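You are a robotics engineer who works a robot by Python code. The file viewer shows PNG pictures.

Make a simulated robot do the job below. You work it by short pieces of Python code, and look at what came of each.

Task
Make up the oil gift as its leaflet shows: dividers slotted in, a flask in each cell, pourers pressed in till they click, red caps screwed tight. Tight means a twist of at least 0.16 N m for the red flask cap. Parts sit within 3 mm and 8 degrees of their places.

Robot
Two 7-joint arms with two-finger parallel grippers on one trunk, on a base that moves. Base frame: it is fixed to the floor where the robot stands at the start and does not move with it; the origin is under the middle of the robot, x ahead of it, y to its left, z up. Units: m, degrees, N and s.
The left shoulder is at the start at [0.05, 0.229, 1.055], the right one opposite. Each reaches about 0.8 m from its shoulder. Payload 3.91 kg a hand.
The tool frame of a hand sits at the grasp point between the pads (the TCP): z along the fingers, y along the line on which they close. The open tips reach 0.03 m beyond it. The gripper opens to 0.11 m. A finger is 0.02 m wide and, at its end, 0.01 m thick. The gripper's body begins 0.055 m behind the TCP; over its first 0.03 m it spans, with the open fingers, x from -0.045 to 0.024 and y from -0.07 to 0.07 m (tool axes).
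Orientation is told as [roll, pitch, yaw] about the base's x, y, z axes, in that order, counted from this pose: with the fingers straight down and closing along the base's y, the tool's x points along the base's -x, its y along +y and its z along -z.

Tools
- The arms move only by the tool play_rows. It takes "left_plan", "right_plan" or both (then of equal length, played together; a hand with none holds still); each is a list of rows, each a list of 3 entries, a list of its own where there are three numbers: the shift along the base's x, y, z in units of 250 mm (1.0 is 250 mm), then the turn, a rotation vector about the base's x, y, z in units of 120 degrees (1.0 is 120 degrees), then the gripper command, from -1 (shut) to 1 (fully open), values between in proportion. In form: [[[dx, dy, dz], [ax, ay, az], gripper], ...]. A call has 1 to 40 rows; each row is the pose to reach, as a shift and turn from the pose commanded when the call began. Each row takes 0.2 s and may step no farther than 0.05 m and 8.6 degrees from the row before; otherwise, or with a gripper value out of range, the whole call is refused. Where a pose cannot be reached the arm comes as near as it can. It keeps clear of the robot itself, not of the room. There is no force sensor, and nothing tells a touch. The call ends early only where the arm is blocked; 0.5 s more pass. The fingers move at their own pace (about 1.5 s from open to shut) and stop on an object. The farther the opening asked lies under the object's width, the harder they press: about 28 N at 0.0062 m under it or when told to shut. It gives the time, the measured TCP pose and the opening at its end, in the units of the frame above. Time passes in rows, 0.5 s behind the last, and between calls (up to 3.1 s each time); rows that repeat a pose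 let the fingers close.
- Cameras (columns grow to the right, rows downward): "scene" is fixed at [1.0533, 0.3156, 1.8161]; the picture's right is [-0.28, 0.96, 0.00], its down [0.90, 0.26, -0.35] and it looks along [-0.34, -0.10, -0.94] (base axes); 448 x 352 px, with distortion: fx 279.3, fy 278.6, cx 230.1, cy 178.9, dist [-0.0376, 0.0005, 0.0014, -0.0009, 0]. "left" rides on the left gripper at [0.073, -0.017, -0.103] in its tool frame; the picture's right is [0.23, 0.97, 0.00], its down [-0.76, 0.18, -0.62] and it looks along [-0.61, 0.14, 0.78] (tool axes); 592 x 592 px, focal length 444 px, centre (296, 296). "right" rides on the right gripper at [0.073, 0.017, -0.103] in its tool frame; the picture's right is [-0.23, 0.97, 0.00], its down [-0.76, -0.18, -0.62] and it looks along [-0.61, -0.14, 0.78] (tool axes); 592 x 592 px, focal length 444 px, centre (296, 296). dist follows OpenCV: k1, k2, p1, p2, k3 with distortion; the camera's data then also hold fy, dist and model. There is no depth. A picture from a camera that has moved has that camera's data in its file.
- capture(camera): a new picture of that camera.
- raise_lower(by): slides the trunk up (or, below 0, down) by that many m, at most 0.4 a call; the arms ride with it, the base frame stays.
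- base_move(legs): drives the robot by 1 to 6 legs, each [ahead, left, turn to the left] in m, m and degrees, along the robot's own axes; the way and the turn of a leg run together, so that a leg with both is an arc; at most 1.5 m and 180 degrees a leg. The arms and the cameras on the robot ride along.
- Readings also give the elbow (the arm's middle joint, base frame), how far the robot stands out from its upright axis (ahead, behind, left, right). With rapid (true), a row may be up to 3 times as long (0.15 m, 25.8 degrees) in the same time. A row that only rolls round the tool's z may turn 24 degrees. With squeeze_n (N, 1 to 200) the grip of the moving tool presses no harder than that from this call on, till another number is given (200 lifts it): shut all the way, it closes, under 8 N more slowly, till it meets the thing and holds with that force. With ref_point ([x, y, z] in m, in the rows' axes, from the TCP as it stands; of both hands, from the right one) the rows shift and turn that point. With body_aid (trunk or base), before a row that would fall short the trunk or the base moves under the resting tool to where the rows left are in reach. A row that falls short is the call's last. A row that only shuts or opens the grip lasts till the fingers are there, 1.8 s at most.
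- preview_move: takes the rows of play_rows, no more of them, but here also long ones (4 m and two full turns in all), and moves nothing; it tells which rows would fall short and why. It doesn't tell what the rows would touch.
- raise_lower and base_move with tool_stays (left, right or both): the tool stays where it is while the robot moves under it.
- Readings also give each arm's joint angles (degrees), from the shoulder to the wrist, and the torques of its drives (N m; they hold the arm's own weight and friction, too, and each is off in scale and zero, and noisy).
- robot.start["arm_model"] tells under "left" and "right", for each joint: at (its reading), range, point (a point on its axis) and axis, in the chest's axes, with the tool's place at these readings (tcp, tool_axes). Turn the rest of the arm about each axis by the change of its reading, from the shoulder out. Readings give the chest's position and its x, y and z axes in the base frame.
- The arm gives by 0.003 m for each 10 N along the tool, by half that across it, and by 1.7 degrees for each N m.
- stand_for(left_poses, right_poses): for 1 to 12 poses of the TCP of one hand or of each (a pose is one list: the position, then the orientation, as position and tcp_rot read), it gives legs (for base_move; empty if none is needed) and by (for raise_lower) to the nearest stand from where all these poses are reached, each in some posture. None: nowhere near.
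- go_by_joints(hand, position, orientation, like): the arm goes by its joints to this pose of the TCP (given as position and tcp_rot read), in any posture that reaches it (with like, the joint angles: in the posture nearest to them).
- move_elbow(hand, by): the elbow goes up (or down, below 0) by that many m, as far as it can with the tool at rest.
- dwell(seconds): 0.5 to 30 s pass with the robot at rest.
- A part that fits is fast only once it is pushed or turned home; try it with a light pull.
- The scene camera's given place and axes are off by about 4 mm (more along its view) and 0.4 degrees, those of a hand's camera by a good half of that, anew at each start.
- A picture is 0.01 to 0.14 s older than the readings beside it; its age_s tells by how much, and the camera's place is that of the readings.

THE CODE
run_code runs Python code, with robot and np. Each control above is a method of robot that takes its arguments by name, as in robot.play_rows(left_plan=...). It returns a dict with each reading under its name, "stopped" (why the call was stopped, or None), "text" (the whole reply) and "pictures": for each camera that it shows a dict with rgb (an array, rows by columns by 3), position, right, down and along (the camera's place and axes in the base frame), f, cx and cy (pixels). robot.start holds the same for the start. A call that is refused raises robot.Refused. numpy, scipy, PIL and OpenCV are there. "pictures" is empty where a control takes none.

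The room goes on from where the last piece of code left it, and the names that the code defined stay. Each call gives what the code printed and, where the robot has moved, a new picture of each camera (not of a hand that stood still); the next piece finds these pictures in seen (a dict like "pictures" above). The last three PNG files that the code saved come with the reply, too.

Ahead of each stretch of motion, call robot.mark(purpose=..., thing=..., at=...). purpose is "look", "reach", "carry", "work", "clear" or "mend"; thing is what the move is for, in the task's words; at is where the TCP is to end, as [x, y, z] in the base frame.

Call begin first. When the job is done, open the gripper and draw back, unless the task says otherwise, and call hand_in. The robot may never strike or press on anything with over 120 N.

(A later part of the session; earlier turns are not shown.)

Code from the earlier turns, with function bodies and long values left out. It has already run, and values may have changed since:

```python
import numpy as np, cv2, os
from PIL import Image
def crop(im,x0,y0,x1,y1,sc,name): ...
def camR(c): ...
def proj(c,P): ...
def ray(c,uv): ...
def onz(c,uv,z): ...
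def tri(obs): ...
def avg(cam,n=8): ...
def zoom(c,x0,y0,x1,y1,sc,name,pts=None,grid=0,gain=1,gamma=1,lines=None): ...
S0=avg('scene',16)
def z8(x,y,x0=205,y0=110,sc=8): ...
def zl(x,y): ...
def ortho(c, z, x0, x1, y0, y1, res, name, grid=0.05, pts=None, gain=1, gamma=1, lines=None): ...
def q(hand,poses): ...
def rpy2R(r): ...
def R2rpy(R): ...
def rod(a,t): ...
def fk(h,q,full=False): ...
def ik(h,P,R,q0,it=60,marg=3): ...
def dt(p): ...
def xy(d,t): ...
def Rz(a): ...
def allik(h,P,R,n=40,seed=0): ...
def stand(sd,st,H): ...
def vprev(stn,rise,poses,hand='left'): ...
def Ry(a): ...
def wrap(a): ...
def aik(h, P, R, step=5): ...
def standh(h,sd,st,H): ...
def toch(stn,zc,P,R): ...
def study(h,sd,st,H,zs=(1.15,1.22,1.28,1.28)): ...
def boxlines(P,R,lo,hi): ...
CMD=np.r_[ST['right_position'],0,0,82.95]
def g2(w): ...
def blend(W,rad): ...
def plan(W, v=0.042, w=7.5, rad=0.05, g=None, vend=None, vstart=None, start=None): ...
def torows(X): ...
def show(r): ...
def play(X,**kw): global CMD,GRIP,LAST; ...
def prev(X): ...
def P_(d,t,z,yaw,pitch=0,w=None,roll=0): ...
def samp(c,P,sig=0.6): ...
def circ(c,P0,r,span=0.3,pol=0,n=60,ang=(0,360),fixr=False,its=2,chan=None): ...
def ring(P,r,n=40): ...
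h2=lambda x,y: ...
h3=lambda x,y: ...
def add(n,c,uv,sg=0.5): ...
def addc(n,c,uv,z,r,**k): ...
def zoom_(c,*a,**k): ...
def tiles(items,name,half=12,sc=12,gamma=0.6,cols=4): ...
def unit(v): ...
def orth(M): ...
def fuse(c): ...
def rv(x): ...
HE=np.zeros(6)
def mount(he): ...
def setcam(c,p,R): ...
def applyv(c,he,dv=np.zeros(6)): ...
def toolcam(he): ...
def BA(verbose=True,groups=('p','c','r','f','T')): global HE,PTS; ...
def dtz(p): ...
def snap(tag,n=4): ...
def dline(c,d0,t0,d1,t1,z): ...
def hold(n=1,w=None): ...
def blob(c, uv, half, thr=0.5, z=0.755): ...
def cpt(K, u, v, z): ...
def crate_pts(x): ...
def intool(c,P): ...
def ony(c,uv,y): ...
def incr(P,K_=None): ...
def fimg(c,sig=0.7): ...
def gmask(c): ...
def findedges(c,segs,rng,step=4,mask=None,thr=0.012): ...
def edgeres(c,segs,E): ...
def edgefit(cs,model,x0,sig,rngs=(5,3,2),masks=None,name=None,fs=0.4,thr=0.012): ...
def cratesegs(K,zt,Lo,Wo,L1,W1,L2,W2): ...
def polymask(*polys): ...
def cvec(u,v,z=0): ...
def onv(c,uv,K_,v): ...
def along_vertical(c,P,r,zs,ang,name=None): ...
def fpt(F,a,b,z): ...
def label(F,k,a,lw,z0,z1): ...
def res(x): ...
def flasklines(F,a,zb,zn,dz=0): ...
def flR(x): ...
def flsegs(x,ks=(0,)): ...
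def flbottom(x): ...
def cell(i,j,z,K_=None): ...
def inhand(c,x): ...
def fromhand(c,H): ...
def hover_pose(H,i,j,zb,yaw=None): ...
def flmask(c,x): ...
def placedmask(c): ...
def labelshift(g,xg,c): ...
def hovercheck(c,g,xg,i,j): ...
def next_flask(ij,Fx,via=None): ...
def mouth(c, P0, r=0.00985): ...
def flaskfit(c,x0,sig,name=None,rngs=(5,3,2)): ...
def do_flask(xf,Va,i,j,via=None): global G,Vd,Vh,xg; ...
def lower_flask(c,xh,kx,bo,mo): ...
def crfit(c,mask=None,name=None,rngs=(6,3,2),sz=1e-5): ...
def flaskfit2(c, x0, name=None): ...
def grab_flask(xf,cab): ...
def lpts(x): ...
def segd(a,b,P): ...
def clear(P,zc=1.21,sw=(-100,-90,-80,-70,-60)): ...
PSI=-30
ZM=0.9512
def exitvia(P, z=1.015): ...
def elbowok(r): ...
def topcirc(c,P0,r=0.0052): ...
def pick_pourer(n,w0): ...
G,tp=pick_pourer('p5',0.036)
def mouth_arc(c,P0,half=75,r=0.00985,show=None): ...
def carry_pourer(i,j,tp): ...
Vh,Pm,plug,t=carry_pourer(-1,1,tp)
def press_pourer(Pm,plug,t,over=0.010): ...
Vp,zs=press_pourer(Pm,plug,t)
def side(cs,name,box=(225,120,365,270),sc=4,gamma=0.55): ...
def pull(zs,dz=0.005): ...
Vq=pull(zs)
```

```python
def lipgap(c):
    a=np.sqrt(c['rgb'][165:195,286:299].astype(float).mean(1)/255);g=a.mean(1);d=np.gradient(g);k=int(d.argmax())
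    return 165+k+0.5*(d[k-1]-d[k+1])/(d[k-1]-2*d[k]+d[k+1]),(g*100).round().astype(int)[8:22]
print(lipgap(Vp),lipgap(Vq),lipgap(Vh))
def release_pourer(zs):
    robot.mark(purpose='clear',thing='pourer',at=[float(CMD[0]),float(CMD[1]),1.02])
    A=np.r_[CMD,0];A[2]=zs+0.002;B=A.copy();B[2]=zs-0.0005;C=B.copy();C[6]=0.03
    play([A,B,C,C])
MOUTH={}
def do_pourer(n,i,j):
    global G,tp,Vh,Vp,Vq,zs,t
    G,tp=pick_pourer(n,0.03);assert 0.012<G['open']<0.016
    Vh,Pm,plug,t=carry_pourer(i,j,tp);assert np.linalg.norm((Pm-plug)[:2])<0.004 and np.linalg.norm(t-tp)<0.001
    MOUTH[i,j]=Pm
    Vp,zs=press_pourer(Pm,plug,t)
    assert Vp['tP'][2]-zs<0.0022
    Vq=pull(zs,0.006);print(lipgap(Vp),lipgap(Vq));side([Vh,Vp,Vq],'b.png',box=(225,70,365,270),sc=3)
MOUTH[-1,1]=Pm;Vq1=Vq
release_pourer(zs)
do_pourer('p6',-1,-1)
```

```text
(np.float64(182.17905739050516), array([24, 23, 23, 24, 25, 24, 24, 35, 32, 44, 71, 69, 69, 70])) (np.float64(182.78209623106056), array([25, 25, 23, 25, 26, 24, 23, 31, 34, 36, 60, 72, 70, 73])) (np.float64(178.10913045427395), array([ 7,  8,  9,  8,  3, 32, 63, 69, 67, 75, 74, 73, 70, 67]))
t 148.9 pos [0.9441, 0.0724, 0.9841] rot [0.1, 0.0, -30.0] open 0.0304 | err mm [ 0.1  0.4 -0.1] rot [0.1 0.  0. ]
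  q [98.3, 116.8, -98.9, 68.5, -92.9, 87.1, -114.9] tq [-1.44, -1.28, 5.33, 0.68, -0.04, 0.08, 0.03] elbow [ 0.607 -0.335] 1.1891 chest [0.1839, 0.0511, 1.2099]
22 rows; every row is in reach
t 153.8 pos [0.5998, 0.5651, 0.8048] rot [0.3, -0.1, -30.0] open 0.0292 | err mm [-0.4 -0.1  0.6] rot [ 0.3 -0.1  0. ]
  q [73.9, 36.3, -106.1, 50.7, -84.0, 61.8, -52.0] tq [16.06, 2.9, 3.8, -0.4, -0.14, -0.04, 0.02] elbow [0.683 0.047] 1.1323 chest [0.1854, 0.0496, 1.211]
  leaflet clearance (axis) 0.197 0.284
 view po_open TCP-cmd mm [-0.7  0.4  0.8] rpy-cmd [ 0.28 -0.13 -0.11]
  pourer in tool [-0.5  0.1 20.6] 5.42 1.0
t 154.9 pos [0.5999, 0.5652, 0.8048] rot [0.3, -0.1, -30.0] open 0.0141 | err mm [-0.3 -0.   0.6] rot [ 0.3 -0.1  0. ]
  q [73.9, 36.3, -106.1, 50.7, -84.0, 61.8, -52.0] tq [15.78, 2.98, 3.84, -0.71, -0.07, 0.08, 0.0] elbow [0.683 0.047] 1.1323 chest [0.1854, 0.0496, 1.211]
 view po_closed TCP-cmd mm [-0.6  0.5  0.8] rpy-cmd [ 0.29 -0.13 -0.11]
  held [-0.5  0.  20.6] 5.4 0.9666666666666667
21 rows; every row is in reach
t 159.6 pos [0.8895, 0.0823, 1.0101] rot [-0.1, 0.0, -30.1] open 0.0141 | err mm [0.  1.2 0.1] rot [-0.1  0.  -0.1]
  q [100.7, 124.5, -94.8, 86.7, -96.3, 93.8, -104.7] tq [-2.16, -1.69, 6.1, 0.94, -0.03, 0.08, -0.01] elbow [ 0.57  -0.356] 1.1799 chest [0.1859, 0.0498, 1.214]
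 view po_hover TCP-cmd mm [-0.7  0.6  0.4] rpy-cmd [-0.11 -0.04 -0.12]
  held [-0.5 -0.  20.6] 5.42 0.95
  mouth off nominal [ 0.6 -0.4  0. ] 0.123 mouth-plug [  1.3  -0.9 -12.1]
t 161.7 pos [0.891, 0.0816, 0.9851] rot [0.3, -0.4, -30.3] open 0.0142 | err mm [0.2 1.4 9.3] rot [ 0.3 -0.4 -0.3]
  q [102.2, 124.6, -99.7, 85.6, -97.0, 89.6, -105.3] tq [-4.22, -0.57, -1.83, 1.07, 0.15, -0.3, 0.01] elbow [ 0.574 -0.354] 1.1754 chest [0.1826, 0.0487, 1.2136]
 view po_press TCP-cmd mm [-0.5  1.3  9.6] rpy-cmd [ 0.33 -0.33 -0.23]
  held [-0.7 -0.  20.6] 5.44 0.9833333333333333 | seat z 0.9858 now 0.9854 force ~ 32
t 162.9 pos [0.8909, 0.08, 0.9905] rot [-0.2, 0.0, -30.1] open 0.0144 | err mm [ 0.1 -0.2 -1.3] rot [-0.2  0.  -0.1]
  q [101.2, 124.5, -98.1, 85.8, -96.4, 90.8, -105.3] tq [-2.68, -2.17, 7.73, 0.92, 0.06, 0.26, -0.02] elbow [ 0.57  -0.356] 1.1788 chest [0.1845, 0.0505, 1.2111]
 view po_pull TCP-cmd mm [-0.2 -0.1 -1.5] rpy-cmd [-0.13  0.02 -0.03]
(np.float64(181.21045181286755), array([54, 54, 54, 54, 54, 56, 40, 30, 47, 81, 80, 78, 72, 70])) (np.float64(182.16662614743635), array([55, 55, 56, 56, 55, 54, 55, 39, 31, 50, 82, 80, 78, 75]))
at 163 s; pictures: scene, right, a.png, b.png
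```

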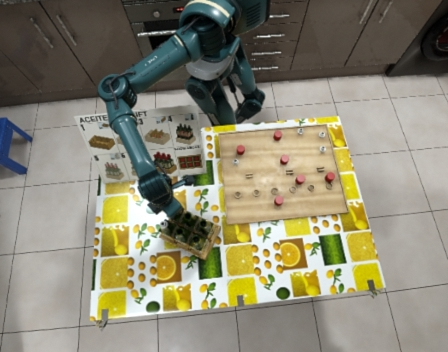

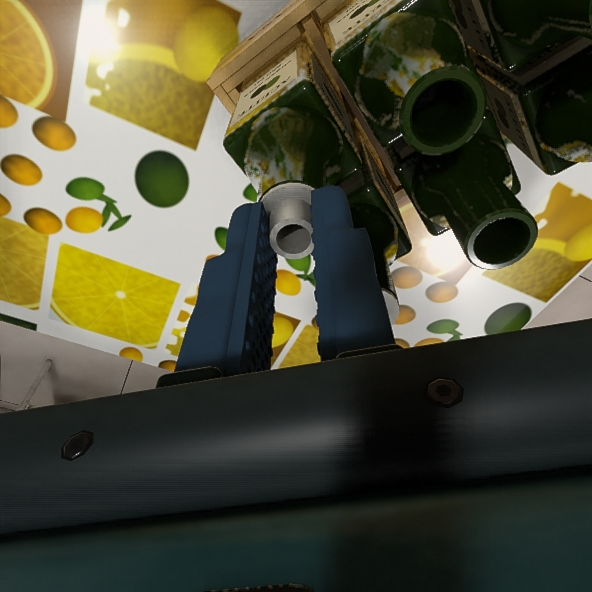

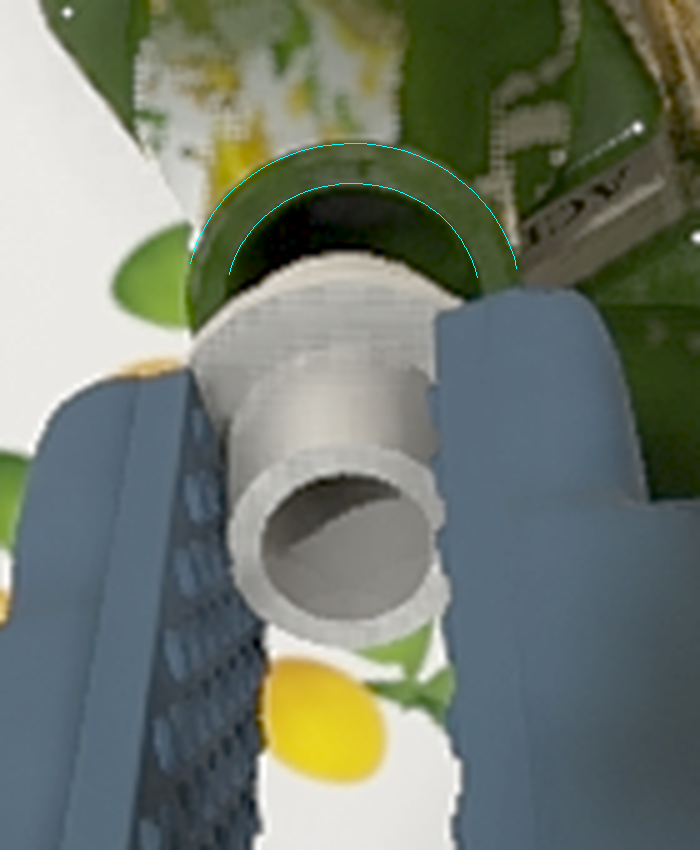

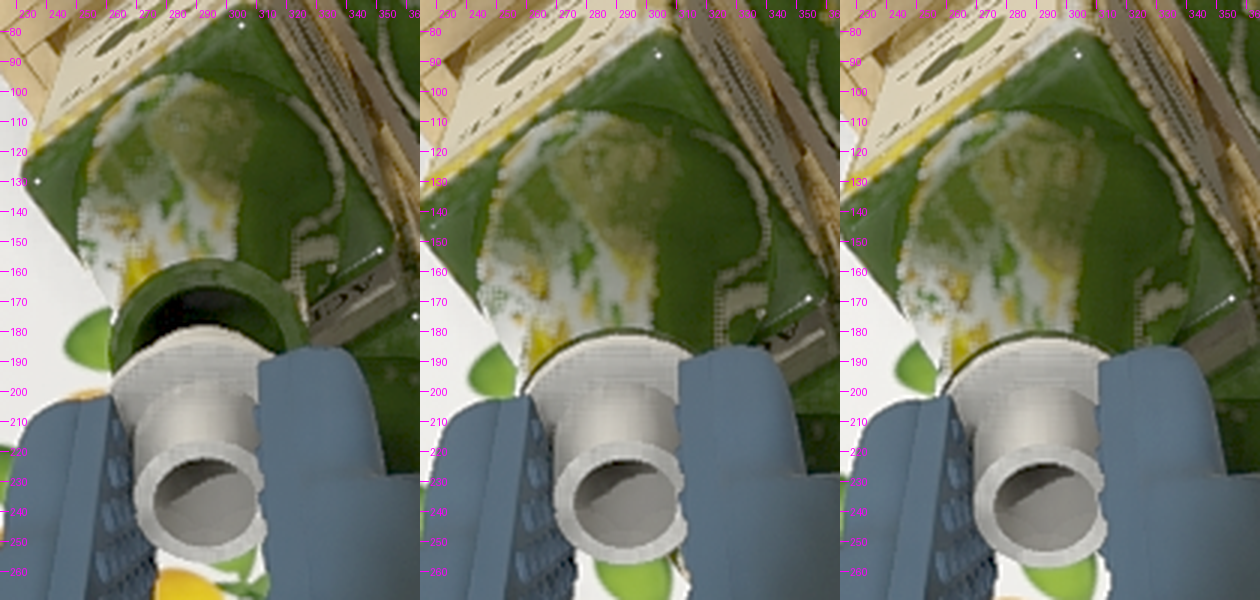

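```python
release_pourer(zs)
do_pourer('p3',0,1)
```

```text
t 163.9 pos [0.8913, 0.0803, 0.984] rot [-0.1, 0.0, -30.1] open 0.0301 | err mm [ 0.5  0.1 -1.3] rot [-0.1  0.  -0.1]
  q [101.3, 124.6, -99.2, 85.7, -96.3, 89.7, -105.3] tq [-2.85, -1.87, 5.76, 1.34, -0.11, 0.06, 0.08] elbow [ 0.57  -0.356] 1.1788 chest [0.1851, 0.0496, 1.2136]
23 rows; every row is in reach
t 169.0 pos [0.4423, 0.5469, 0.8031] rot [-0.2, -0.1, -30.2] open 0.028 | err mm [ 0.7  0.1 -1.1] rot [-0.2 -0.1 -0.2]
  q [76.4, 28.9, -109.4, 69.9, -92.9, 61.7, -23.1] tq [15.82, 1.97, 4.73, 0.87, -0.13, 0.02, 0.12] elbow [0.664 0.083] 1.1374 chest [0.1845, 0.0507, 1.2088]
  leaflet clearance (axis) 0.204 0.302
 view po_open TCP-cmd mm [0.3 0.1 0.1] rpy-cmd [-0.15 -0.1  -0.19]
  pourer in tool [ 0.6 -0.4 19.8] 5.38 1.0
t 169.9 pos [0.4422, 0.5468, 0.8032] rot [-0.2, -0.1, -30.2] open 0.0142 | err mm [ 0.6  0.  -1. ] rot [-0.2 -0.1 -0.2]
  q [76.4, 28.9, -109.4, 69.9, -92.9, 61.7, -23.1] tq [15.51, 1.56, 4.94, 0.28, -0.06, 0.04, 0.04] elbow [0.664 0.083] 1.1374 chest [0.1845, 0.0507, 1.2088]
 view po_closed TCP-cmd mm [0.2 0.  0.2] rpy-cmd [-0.15 -0.1  -0.19]
  held [ 0.6 -0.  19.9] 5.36 0.9166666666666666
23 rows; every row is in reach
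t 174.9 pos [0.9541, 0.1268, 1.0084] rot [-0.2, -0.1, -30.2] open 0.0142 | err mm [ 0.5  0.  -1.6] rot [-0.2 -0.1 -0.2]
  q [102.4, 108.6, -97.8, 63.7, -95.4, 91.9, -111.6] tq [0.5, -2.46, 5.09, 1.18, -0.08, 0.12, 0.08] elbow [ 0.64  -0.301] 1.1925 chest [0.1846, 0.0495, 1.2118]
 view po_hover TCP-cmd mm [-0.2  0.2 -0.8] rpy-cmd [-0.1  -0.11 -0.16]
  held [ 0.6 -0.  19.9] 5.39 1.0
  mouth off nominal [-2.9 -0.4  0. ] 0.122 mouth-plug [ -2.8  -0.4 -11.6]
t 176.8 pos [0.9511, 0.1273, 0.9836] rot [0.3, -0.4, -30.2] open 0.0142 | err mm [0.2 0.9 8.5] rot [ 0.3 -0.4 -0.2]
  q [104.8, 109.3, -104.2, 64.4, -94.4, 87.5, -111.1] tq [-1.87, -2.01, -0.45, 1.12, 0.68, 0.18, 0.11] elbow [ 0.635 -0.304] 1.1821 chest [0.1833, 0.0489, 1.2105]
 view po_press TCP-cmd mm [-0.4  0.6  9. ] rpy-cmd [ 0.26 -0.36 -0.21]
  held [-0.9 -0.1 19.9] 5.49 0.9833333333333333 | seat z 0.9851 now 0.9841 force ~ 30
t 178.0 pos [0.951, 0.1273, 0.9892] rot [-0.2, -0.1, -30.1] open 0.0141 | err mm [ 0.1  0.9 -1.9] rot [-0.2 -0.1 -0.1]
  q [103.9, 109.5, -102.2, 64.9, -94.7, 89.0, -110.9] tq [0.54, -4.53, 6.53, 0.43, -0.04, 0.16, 0.0] elbow [ 0.634 -0.307] 1.1858 chest [0.186, 0.0497, 1.2116]
 view po_pull TCP-cmd mm [-0.2  0.2 -1.8] rpy-cmd [-0.16 -0.07 -0.14]
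(np.float64(182.41494838305837), array([27, 27, 26, 27, 28, 25, 24, 37, 37, 42, 71, 74, 73, 79])) (np.float64(182.60047544932274), array([27, 25, 25, 27, 29, 28, 27, 35, 36, 40, 67, 74, 72, 76]))
at 178 s; pictures: scene, right, a.png, b.png
```

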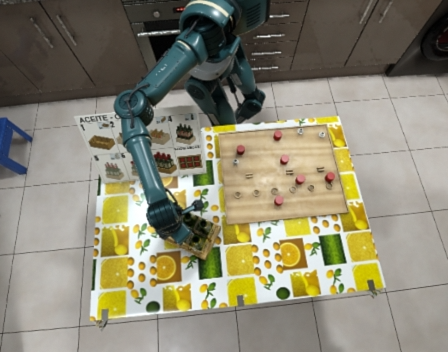

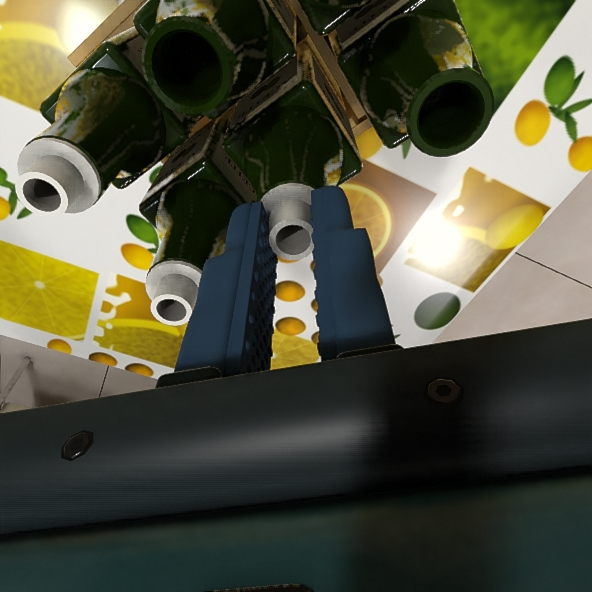

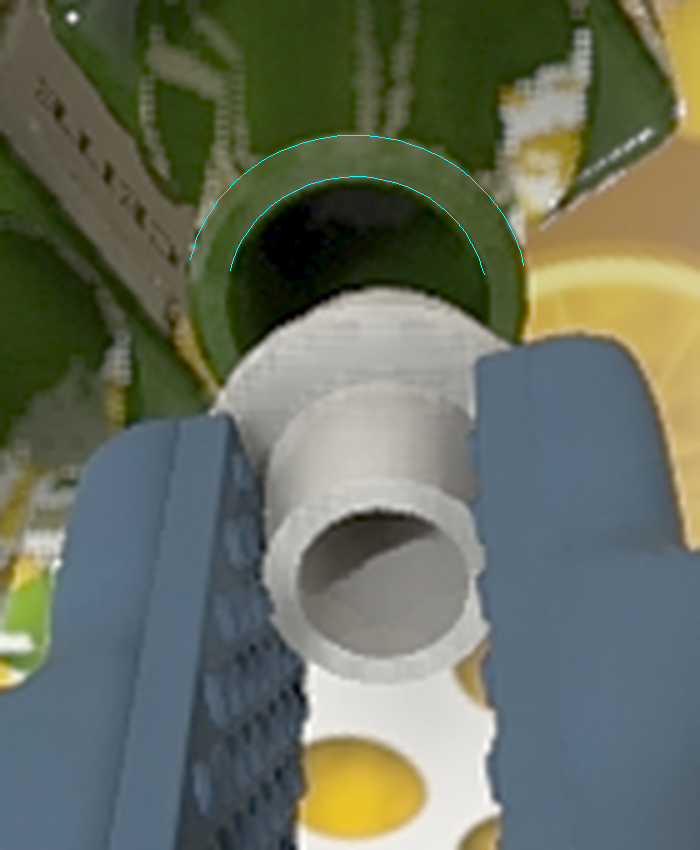

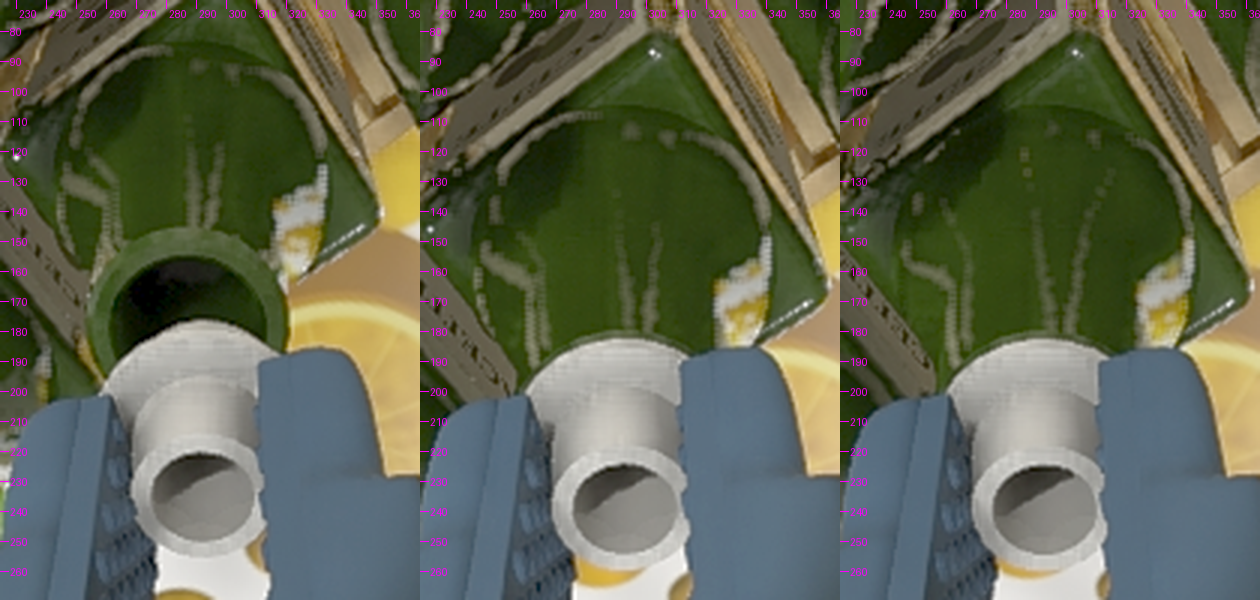

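```python
def release_pourer(zs,ij=None):
    robot.mark(purpose='clear',thing='pourer',at=[float(CMD[0]),float(CMD[1]),1.02])
    d=np.zeros(2)
    if ij is not None:
        ax=np.mean([(c['tP']+c['tR']@t)[:2] for c in (Vq,)]+[MOUTH[ij][:2]],0);d=cell(*ij,0)[:2]-ax;print('  off centre',(-d*1000).round(1))
        d=d*0.75 if np.linalg.norm(d)>0.0012 else d*0;MOUTH[ij]=np.r_[ax+d,ZM]
    A=np.r_[CMD,0];A[:2]+=d;A[2]=zs+0.003;B=A.copy();B[2]=zs-0.0015;C=B.copy();C[6]=0.03
    play([A,B,C,C])
release_pourer(zs,(0,1))
do_pourer('p2',0,-1)
```

```text
off centre [-2.9 -0.4]
t 179.1 pos [0.9539, 0.1268, 0.9832] rot [-0.1, -0.1, -30.1] open 0.0299 | err mm [ 0.9  0.2 -0.4] rot [-0.1 -0.1 -0.1]
  q [103.8, 108.8, -103.5, 63.7, -93.8, 87.7, -111.4] tq [0.34, -3.11, 5.19, 0.88, -0.06, 0.16, 0.02] elbow [ 0.639 -0.304] 1.1877 chest [0.1839, 0.0497, 1.2104]
24 rows; every row is in reach
t 184.3 pos [0.3758, 0.5329, 0.8031] rot [0.0, -0.2, -30.1] open 0.0281 | err mm [ 0.3 -0.3 -1.1] rot [ 0.  -0.2 -0.1]
  q [77.6, 22.7, -111.9, 74.0, -94.6, 61.5, -12.2] tq [15.44, 1.69, 5.15, 0.64, -0.17, 0.03, 0.07] elbow [0.642 0.109] 1.1368 chest [0.185, 0.0504, 1.2083]
  leaflet clearance (axis) 0.208 0.313
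 view po_open TCP-cmd mm [-0.5 -0.5 -0.3] rpy-cmd [ 0.07 -0.16 -0.14]
  pourer in tool [ 0.1  0.7 19.5] 5.34 1.0
t 185.6 pos [0.3758, 0.5329, 0.803] rot [0.0, -0.2, -30.1] open 0.0142 | err mm [ 0.3 -0.3 -1.2] rot [ 0.  -0.2 -0.1]
  q [77.6, 22.7, -111.9, 74.0, -94.6, 61.5, -12.2] tq [16.1, 0.92, 5.14, 0.66, -0.09, 0.07, 0.06] elbow [0.642 0.109] 1.1368 chest [0.1851, 0.0503, 1.2083]
 view po_closed TCP-cmd mm [-0.5 -0.5 -0.3] rpy-cmd [ 0.07 -0.16 -0.14]
  held [ 0.1  0.1 19.5] 5.34 1.0
23 rows; every row is in reach
t 190.6 pos [0.8976, 0.1348, 1.0094] rot [0.0, -0.2, -30.1] open 0.0001 | err mm [-0.7 -0.6 -0.6] rot [ 0.  -0.2 -0.1]
  q [105.7, 116.5, -98.4, 82.7, -97.7, 94.7, -100.5] tq [-0.29, -4.23, 5.97, 1.46, -0.04, 0.09, 0.06] elbow [ 0.608 -0.332] 1.1778 chest [0.1848, 0.0508, 1.2127]
 view po_hover TCP-cmd mm [-0.7 -0.7  0.1] rpy-cmd [ 0.01 -0.17 -0.16]
  held [-1.1 -2.5 19.5] 5.27 0.38333333333333336
  mouth off nominal [-0.5 -1.2  0. ] 0.122 mouth-plug [  0.3   2.4 -12.9]
Traceback (most recent call last):
  File "code60", line 11, in <module>
    do_pourer('p2',0,-1)
    ~~~~~~~~~^^^^^^^^^^^
  File "code58", line 14, in do_pourer
    Vh,Pm,plug,t=carry_pourer(i,j,tp);assert np.linalg.norm((Pm-plug)[:2])<0.004 and np.linalg.norm(t-tp)<0.001
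                                             ^^^^^^^^^^^^^^^^^^^^^^^^^^^^^^^^^^^^^^^^^^^^^^^^^^^^^^^^^^^^^^^^^^
AssertionError
at 191 s; pictures: scene, right, a.png
```

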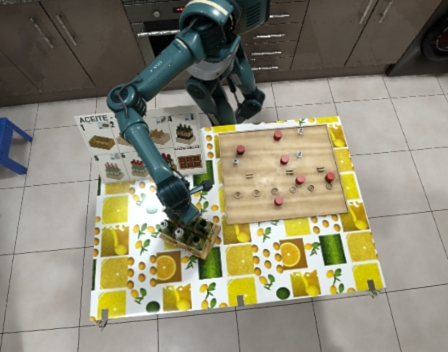

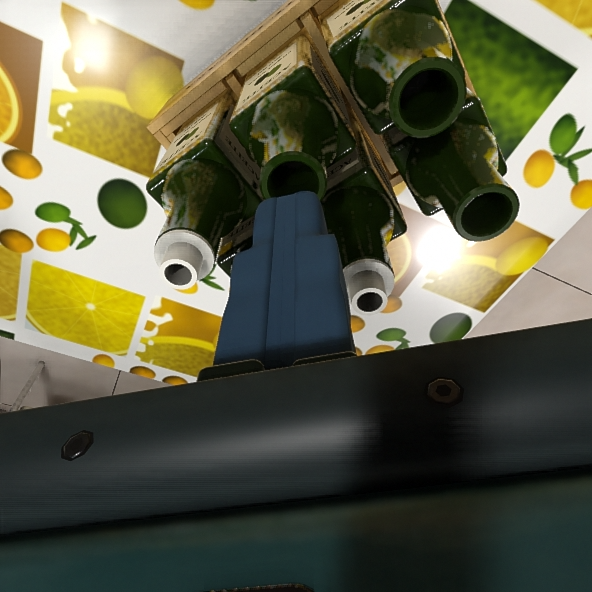

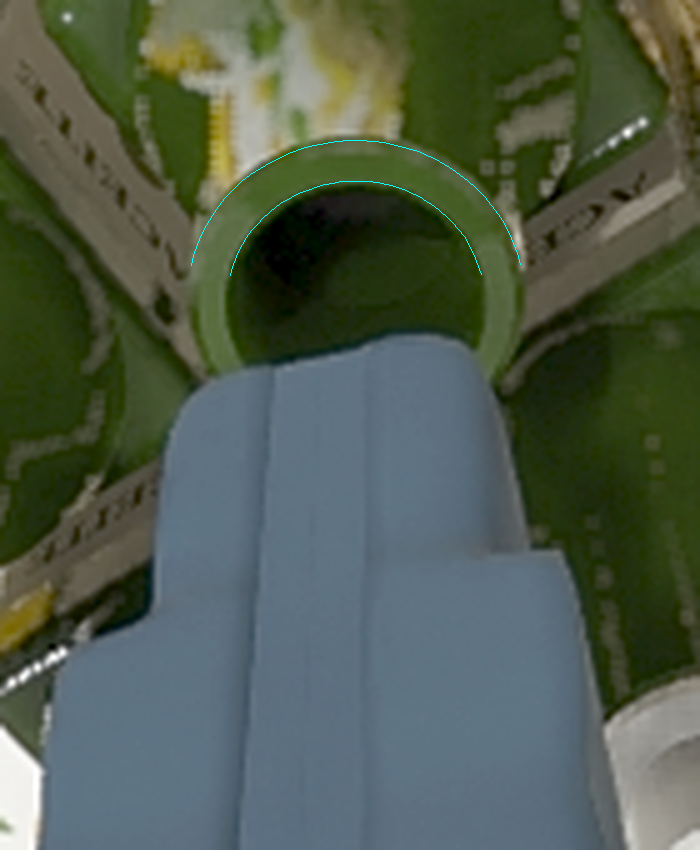

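```python
dvS=S0['dv']
def scene(n=16):
    c=avg('scene',n);c['raw']=(np.array(c['position']).copy(),camR(c).copy());applyv(c,HE,S0['dv']);c['tag']='scene';return c
S2=scene(24)
zoom(S2,215,115,350,225,9,'a.png',grid=10)
zoom(S2,285,140,315,168,30,'b.png',grid=5)
print(onz(S2,(299,154),0.775))
```

```text
[0.4937 0.4583 0.775 ]
at 191 s; pictures: a.png, b.png
```

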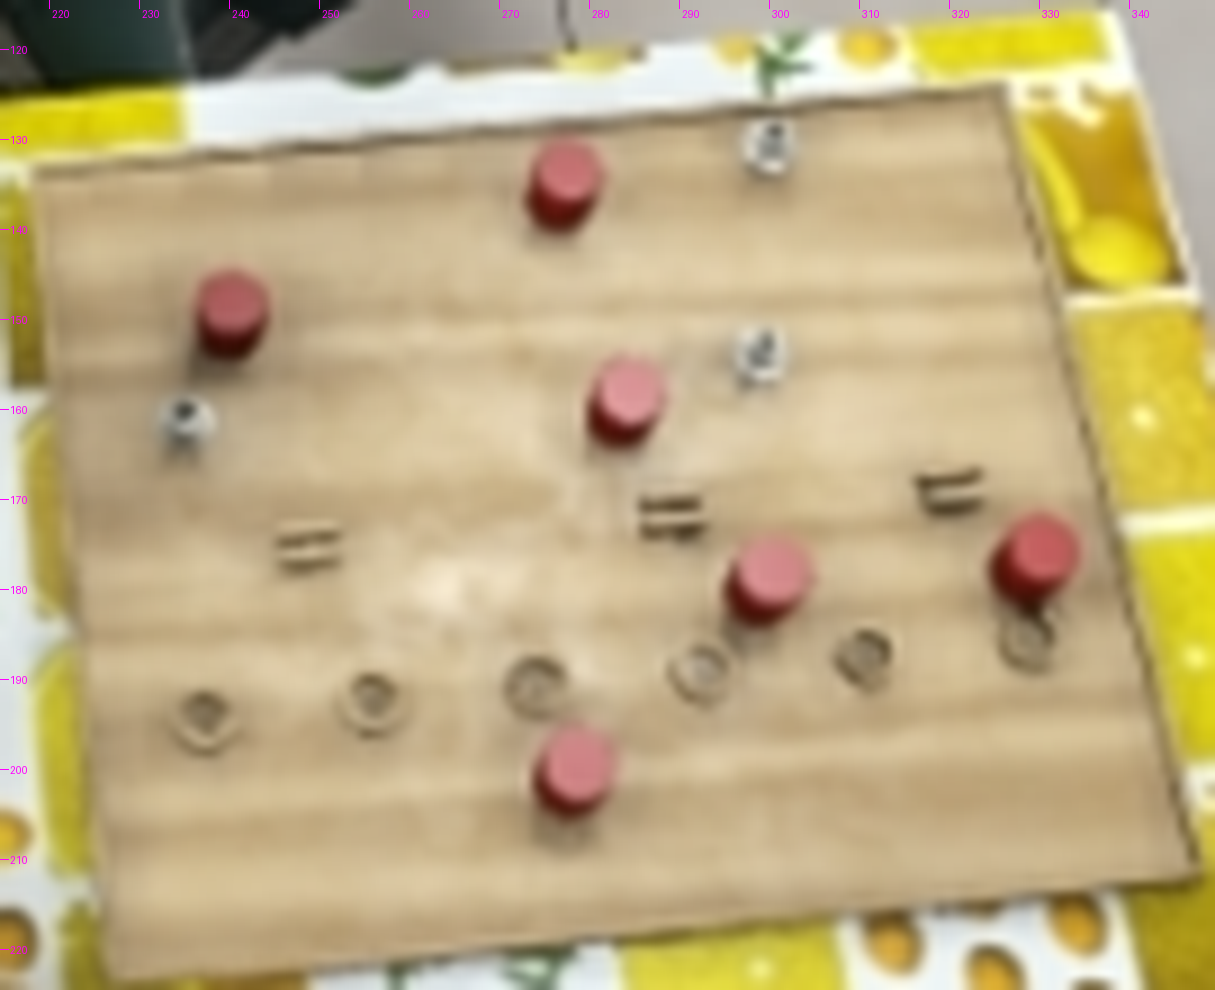

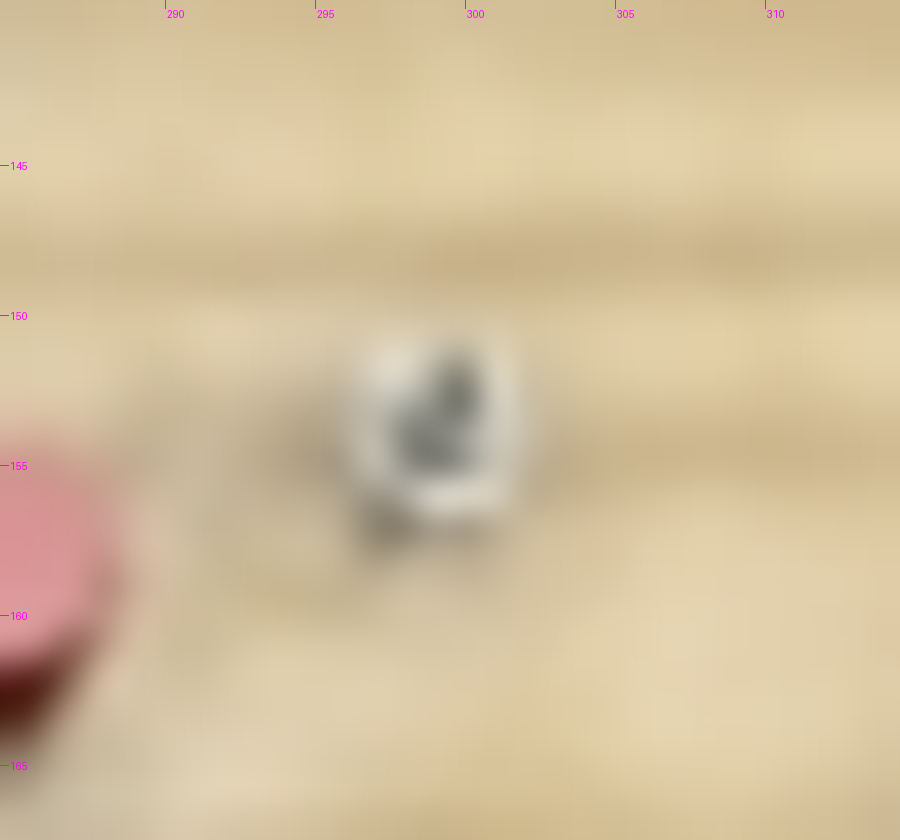

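```python
P=onz(S2,(299.7,152.5),0.7845);print(P,onz(S2,(300.3,129.3),0.7845),PTS['p1'])
robot.mark(purpose='mend',thing='pourer',at=[float(P[0]),float(P[1]),0.803])
o=[0,0,PSI];V=exitvia(P)
X=plan([np.r_[CMD[:2],1.025,CMD[3:],0.01],np.r_[V,o,0.03],np.r_[P[:2],0.87,o,0.034],np.r_[P[:2],0.84,o,0.034]],rad=[0.012,0.06,0.025],vstart=0.008,vend=0.008);prev(X)
play(X);c=snap('po_look');Pm,rr,qv=topcirc(c,P);print(Pm,rr,qv)
zoom(c,200,80,390,280,5,'a.png',grid=10,gamma=0.8,lines=[proj(c,ring(Pm+[0,0,dz],r)) for dz,r in ((0,.0052),(-0.012,.0125))])
```

```text
[0.4913 0.4585 0.7845] [0.3824 0.4408 0.7845] [0.3833 0.4418 0.7844]
18 rows; every row is in reach
t 194.7 pos [0.491, 0.4596, 0.8395] rot [0.0, -0.2, -30.1] open 0.0345 | err mm [-0.3  1.1 -0.5] rot [ 0.  -0.2 -0.1]
  q [85.9, 47.3, -118.3, 97.1, -97.5, 59.6, -14.5] tq [13.12, 0.57, 4.88, 0.4, -0.21, 0.03, 0.13] elbow [0.714 0.001] 1.1849 chest [0.1849, 0.0497, 1.2098]
 view po_look TCP-cmd mm [-1.3  0.5  0.1] rpy-cmd [ 0.01 -0.22 -0.03]
[0.4918 0.4585 0.7845] 0.005311787361303474 1.0
at 195 s; pictures: scene, right, a.png
```

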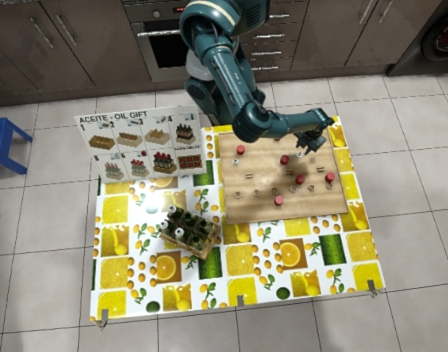

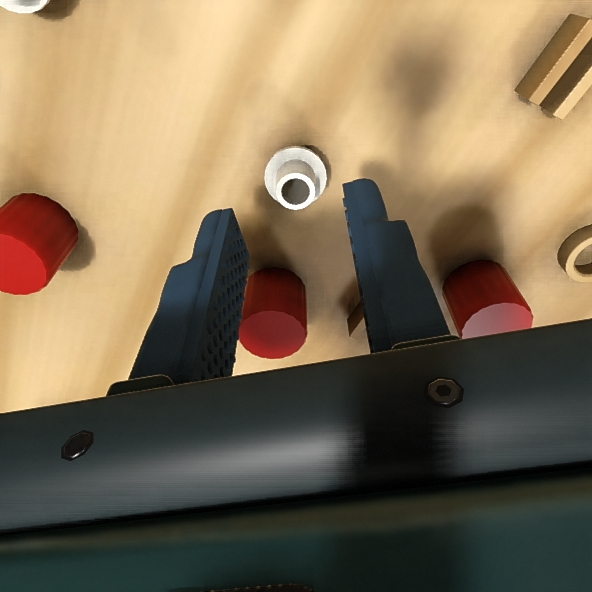

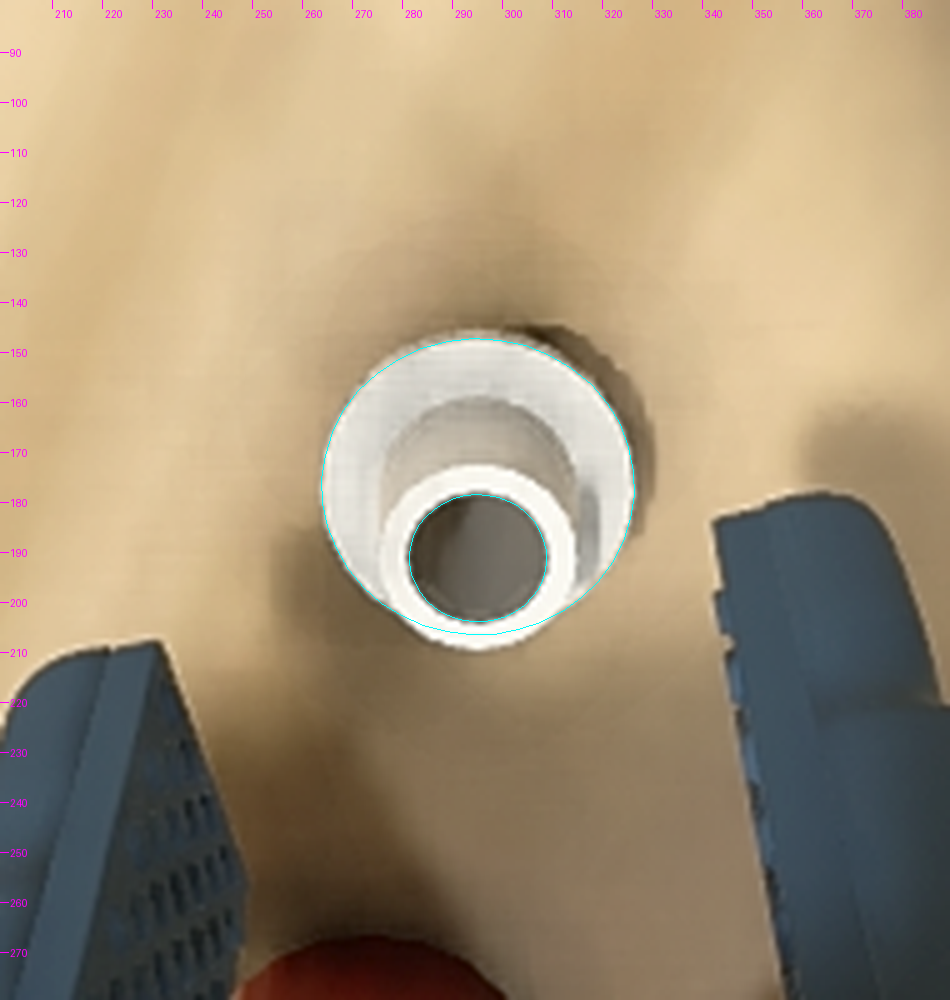

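```python
def grip_pourer(P):
    c=snap('po_open');Pm,rr,qv=topcirc(c,P);t=intool(c,Pm);print('  pourer in tool',(t*1000).round(1),round(rr*1000,2),qv)
    assert abs(t[0])<0.003 and abs(t[1])<0.003 and qv>0.7
    play(hold(3,0));g=snap('po_closed');Pm,rr,qv=topcirc(g,Pm);t=intool(g,Pm);print('  held',(t*1000).round(1),round(rr*1000,2),qv)
    return g,t
def pick_pourer(n,w0):
    P=PTS[n];robot.mark(purpose='reach',thing='pourer',at=[float(P[0]),float(P[1]),0.803])
    o=[0,0,PSI];V=exitvia(P)
    X=plan([np.r_[CMD[:2],1.02,CMD[3:],w0],np.r_[V,o,0.028],np.r_[P[:2],0.86,o,0.028],np.r_[P[:2],0.8032,o,0.028]],rad=[0.025,0.06,0.035],vstart=0.008,vend=0.005);prev(X)
    r=play(X);elbowok(r);return grip_pourer(P)
def fit_pourer(i,j):
    global Vh,Vp,Vq,zs,t
    assert 0.012<G['open']<0.016
    Vh,Pm,plug,t=carry_pourer(i,j,tp);assert Vh['open']>0.012 and np.linalg.norm((Pm-plug)[:2])<0.004 and np.linalg.norm(t-tp)<0.001
    MOUTH[i,j]=Pm
    Vp,zs=press_pourer(Pm,plug,t)
    assert Vp['tP'][2]-zs<0.0027
    Vq=pull(zs,0.006);print(lipgap(Vp),lipgap(Vq));side([Vh,Vp,Vq],'b.png',box=(225,70,365,270),sc=3)
e=c['tP']-CMD[:3]
play(plan([np.r_[Pm[:2]-e[:2]*0.6,0.8032,0,0,PSI,0.028]],v=0.015,vend=0.005));G,tp=grip_pourer(Pm)
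fit_pourer(0,-1)
```

```text
t 195.9 pos [0.4928, 0.4583, 0.803] rot [0.0, -0.2, -30.1] open 0.0286 | err mm [ 0.3  0.1 -0.2] rot [ 0.  -0.2 -0.1]
  q [81.2, 45.2, -118.8, 92.7, -99.4, 55.8, -15.0] tq [12.92, 1.38, 4.61, 1.37, -0.2, 0.01, 0.08] elbow [0.704 0.006] 1.1656 chest [0.1849, 0.0497, 1.2098]
 view po_open TCP-cmd mm [-0.5  0.5 -0. ] rpy-cmd [-0.02 -0.17  0.01]
  pourer in tool [ 0.1 -0.1 18.7] 5.37 1.0
t 197.0 pos [0.4928, 0.4583, 0.803] rot [0.0, -0.2, -30.1] open 0.0141 | err mm [ 0.3  0.1 -0.2] rot [ 0.  -0.2 -0.1]
  q [81.2, 45.2, -118.8, 92.7, -99.4, 55.8, -15.0] tq [13.39, 2.15, 4.54, 0.96, -0.08, 0.06, 0.03] elbow [0.704 0.006] 1.1656 chest [0.1849, 0.0497, 1.2098]
 view po_closed TCP-cmd mm [-0.5  0.5 -0. ] rpy-cmd [-0.02 -0.16  0.01]
  held [-0.4  0.2 18.7] 5.37 1.0
20 rows; every row is in reach
t 201.4 pos [0.897, 0.1348, 1.0104] rot [0.0, -0.2, -30.1] open 0.0141 | err mm [-0.9 -0.8  0.4] rot [ 0.  -0.2 -0.1]
  q [107.7, 116.7, -98.9, 82.9, -98.9, 96.0, -100.7] tq [-0.28, -3.82, 5.65, 1.71, -0.03, 0.02, 0.1] elbow [ 0.61  -0.329] 1.1722 chest [0.1847, 0.0507, 1.2108]
 view po_hover TCP-cmd mm [-1.  -0.5  0.5] rpy-cmd [-0.   -0.23 -0.04]
  held [-0.5  0.2 18.7] 5.37 0.9833333333333333
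  mouth off nominal [-0.5 -1.   0. ] 0.123 mouth-plug [  0.3  -0.4 -14.2]
t 203.4 pos [0.8965, 0.1356, 0.9851] rot [0.4, -0.5, -30.0] open 0.0141 | err mm [-1.7  0.4 11.2] rot [ 0.4 -0.5  0. ]
  q [109.3, 117.1, -104.7, 82.4, -99.3, 91.1, -100.8] tq [-3.16, -1.88, -1.8, 0.94, 0.65, -0.34, 0.08] elbow [ 0.605 -0.33 ] 1.1651 chest [0.1807, 0.0503, 1.2139]
 view po_press TCP-cmd mm [-1.7  0.8 11.4] rpy-cmd [ 0.4  -0.47 -0.03]
  held [-0.5  0.2 18.7] 5.38 0.9666666666666667 | seat z 0.9839 now 0.9852 force ~ 38
t 204.7 pos [0.8979, 0.137, 0.9875] rot [0.0, -0.2, -30.0] open 0.0141 | err mm [-0.3  1.8 -2.4] rot [ 0.  -0.2  0. ]
  q [108.6, 117.0, -103.5, 82.4, -98.8, 92.1, -100.8] tq [-0.38, -5.76, 7.92, 1.94, -0.01, 0.19, 0.08] elbow [ 0.608 -0.33 ] 1.1677 chest [0.1847, 0.0496, 1.2133]
 view po_pull TCP-cmd mm [-0.9  1.  -2.2] rpy-cmd [-0.01 -0.17 -0.01]
(np.float64(183.6357372187116), array([51, 51, 52, 52, 54, 54, 55, 56, 50, 31, 39, 70, 82, 81])) (np.float64(184.22262756677742), array([49, 50, 52, 53, 54, 54, 54, 55, 57, 38, 30, 47, 79, 81]))
at 205 s; pictures: scene, right, a.png, b.png
```

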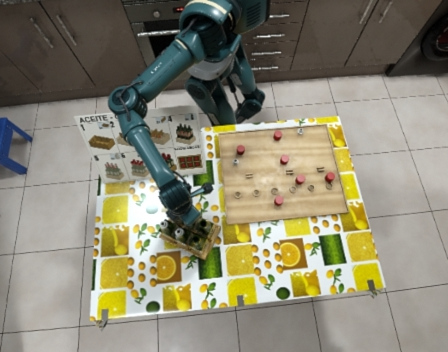

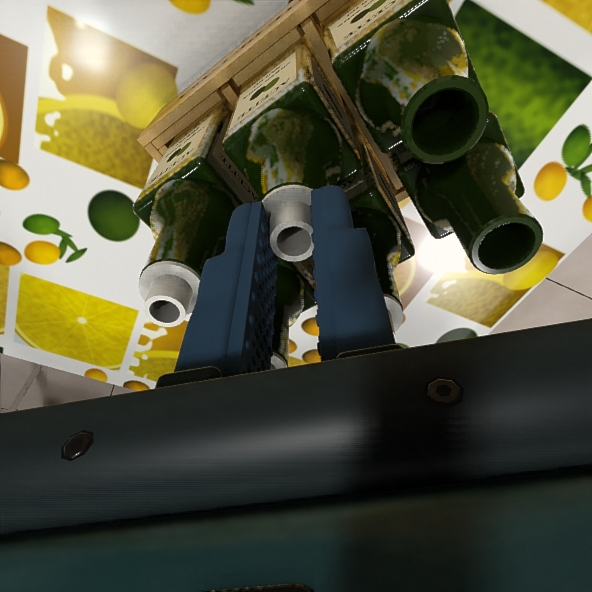

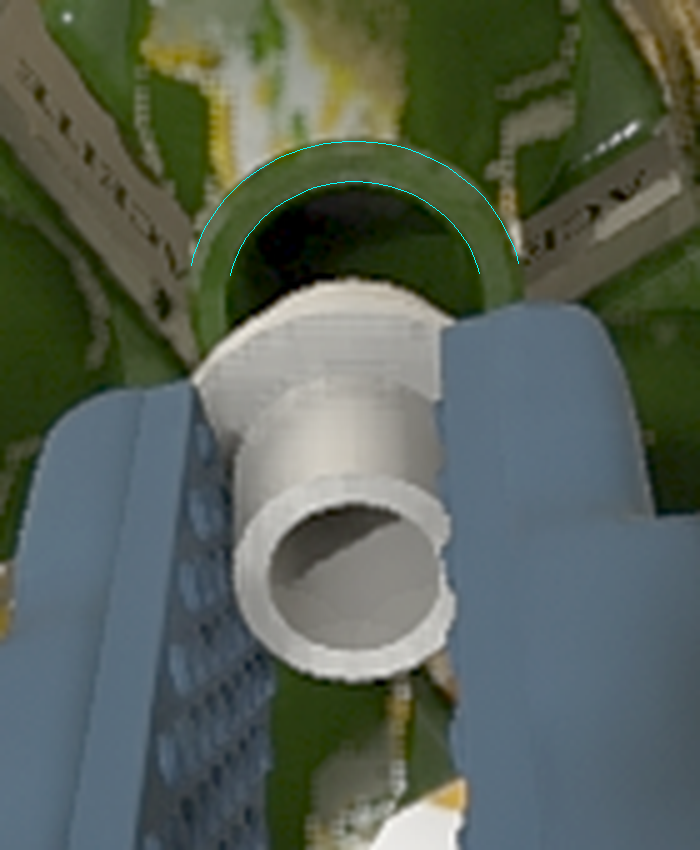

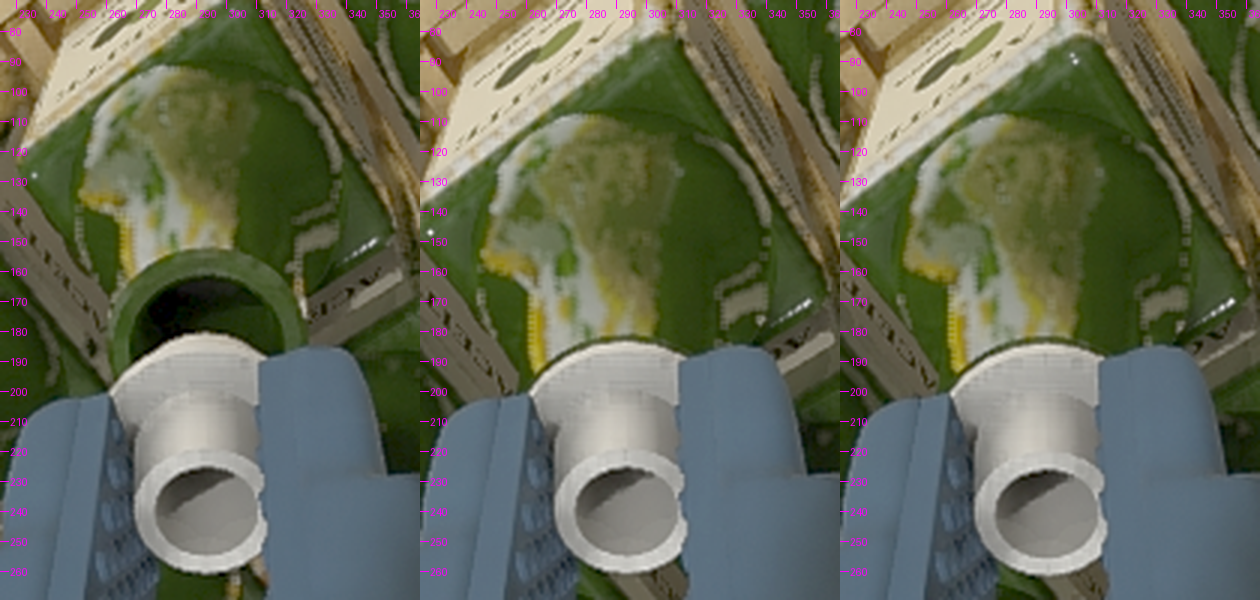

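```python
release_pourer(zs,(0,-1))
G,tp=pick_pourer('p1',0.03)
fit_pourer(1,1)
```

```text
off centre [-0.5 -0.2]
t 205.8 pos [0.8973, 0.136, 0.9847] rot [0.1, -0.2, -29.9] open 0.0298 | err mm [-0.9  0.8  2.3] rot [ 0.1 -0.2  0.1]
  q [108.4, 116.9, -104.2, 82.3, -98.6, 91.1, -100.8] tq [-1.05, -3.82, 4.27, 1.38, 0.01, 0.27, 0.04] elbow [ 0.609 -0.33 ] 1.168 chest [0.1844, 0.0489, 1.2141]
22 rows; every row is in reach
t 210.7 pos [0.3834, 0.4425, 0.8022] rot [-0.3, 0.0, -30.0] open 0.0282 | err mm [ 0.1  0.7 -1. ] rot [-0.3  0.   0. ]
  q [79.9, 32.8, -118.1, 97.6, -104.7, 58.3, 4.0] tq [13.59, 1.53, 4.66, 1.47, -0.09, 0.02, 0.06] elbow [0.679 0.065] 1.1549 chest [0.1851, 0.0487, 1.2101]
  leaflet clearance (axis) 0.205 0.303
 view po_open TCP-cmd mm [-0.1  0.  -0.4] rpy-cmd [-0.22  0.04 -0.02]
  pourer in tool [-0.2 -0.3 18.4] 5.32 1.0
t 211.6 pos [0.3834, 0.4424, 0.8023] rot [-0.3, 0.0, -30.0] open 0.0141 | err mm [ 0.1  0.6 -0.9] rot [-0.3  0.   0. ]
  q [79.9, 32.9, -118.1, 97.6, -104.7, 58.3, 4.0] tq [13.76, 0.99, 4.79, 1.21, -0.09, 0.08, 0.08] elbow [0.679 0.065] 1.1549 chest [0.1851, 0.0487, 1.2101]
 view po_closed TCP-cmd mm [-0.1 -0.  -0.3] rpy-cmd [-0.22  0.04 -0.02]
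  held [-0.2  0.  18.4] 5.34 1.0
22 rows; every row is in reach
t 216.5 pos [0.9608, 0.1824, 1.0097] rot [0.2, 0.0, -30.1] open 0.0141 | err mm [-0.5  0.6 -0.3] rot [ 0.2  0.  -0.1]
  q [108.6, 100.3, -104.7, 57.5, -94.6, 91.2, -109.4] tq [2.74, -5.27, 4.25, 0.74, 0.08, 0.1, -0.01] elbow [ 0.667 -0.271] 1.1976 chest [0.1851, 0.0487, 1.2103]
 view po_hover TCP-cmd mm [-0.1 -0.   0.1] rpy-cmd [ 0.16 -0.01 -0.06]
  held [-0.3  0.1 18.4] 5.36 1.0
  mouth off nominal [-1.2  0.9  0. ] 0.124 mouth-plug [ -1.2   0.8 -14. ]
t 218.5 pos [0.9591, 0.1839, 0.9833] rot [0.3, -0.3, -30.0] open 0.0142 | err mm [-0.9  1.3  9.7] rot [ 0.3 -0.3  0. ]
  q [106.1, 99.7, -109.6, 57.2, -90.3, 85.1, -109.1] tq [-0.99, -1.65, -0.55, 1.71, 0.73, -0.19, 0.08] elbow [ 0.672 -0.266] 1.1962 chest [0.1818, 0.0496, 1.2111]
 view po_press TCP-cmd mm [-1.4  0.9 10.4] rpy-cmd [ 0.28 -0.28  0.02]
  held [-1.1  0.1 18.4] 5.4 1.0 | seat z 0.9836 now 0.984 force ~ 35
t 219.5 pos [0.9603, 0.1835, 0.9872] rot [0.0, 0.0, -29.9] open 0.0142 | err mm [ 0.3  0.9 -2.4] rot [0.  0.  0.1]
  q [105.8, 100.0, -107.8, 57.5, -91.1, 86.6, -109.1] tq [4.05, -5.64, 6.05, 0.01, -0.12, 0.15, 0.06] elbow [ 0.668 -0.268] 1.1967 chest [0.185, 0.0493, 1.211]
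 view po_pull TCP-cmd mm [-0.4 -0.2 -1.7] rpy-cmd [0.01 0.05 0.03]
(np.float64(185.25895439034235), array([28, 29, 29, 30, 29, 29, 29, 29, 29, 31, 33, 31, 44, 79])) (np.float64(185.28416036799686), array([28, 28, 29, 29, 29, 29, 28, 29, 29, 31, 32, 30, 42, 74]))
at 220 s; pictures: scene, right, a.png, b.png
```

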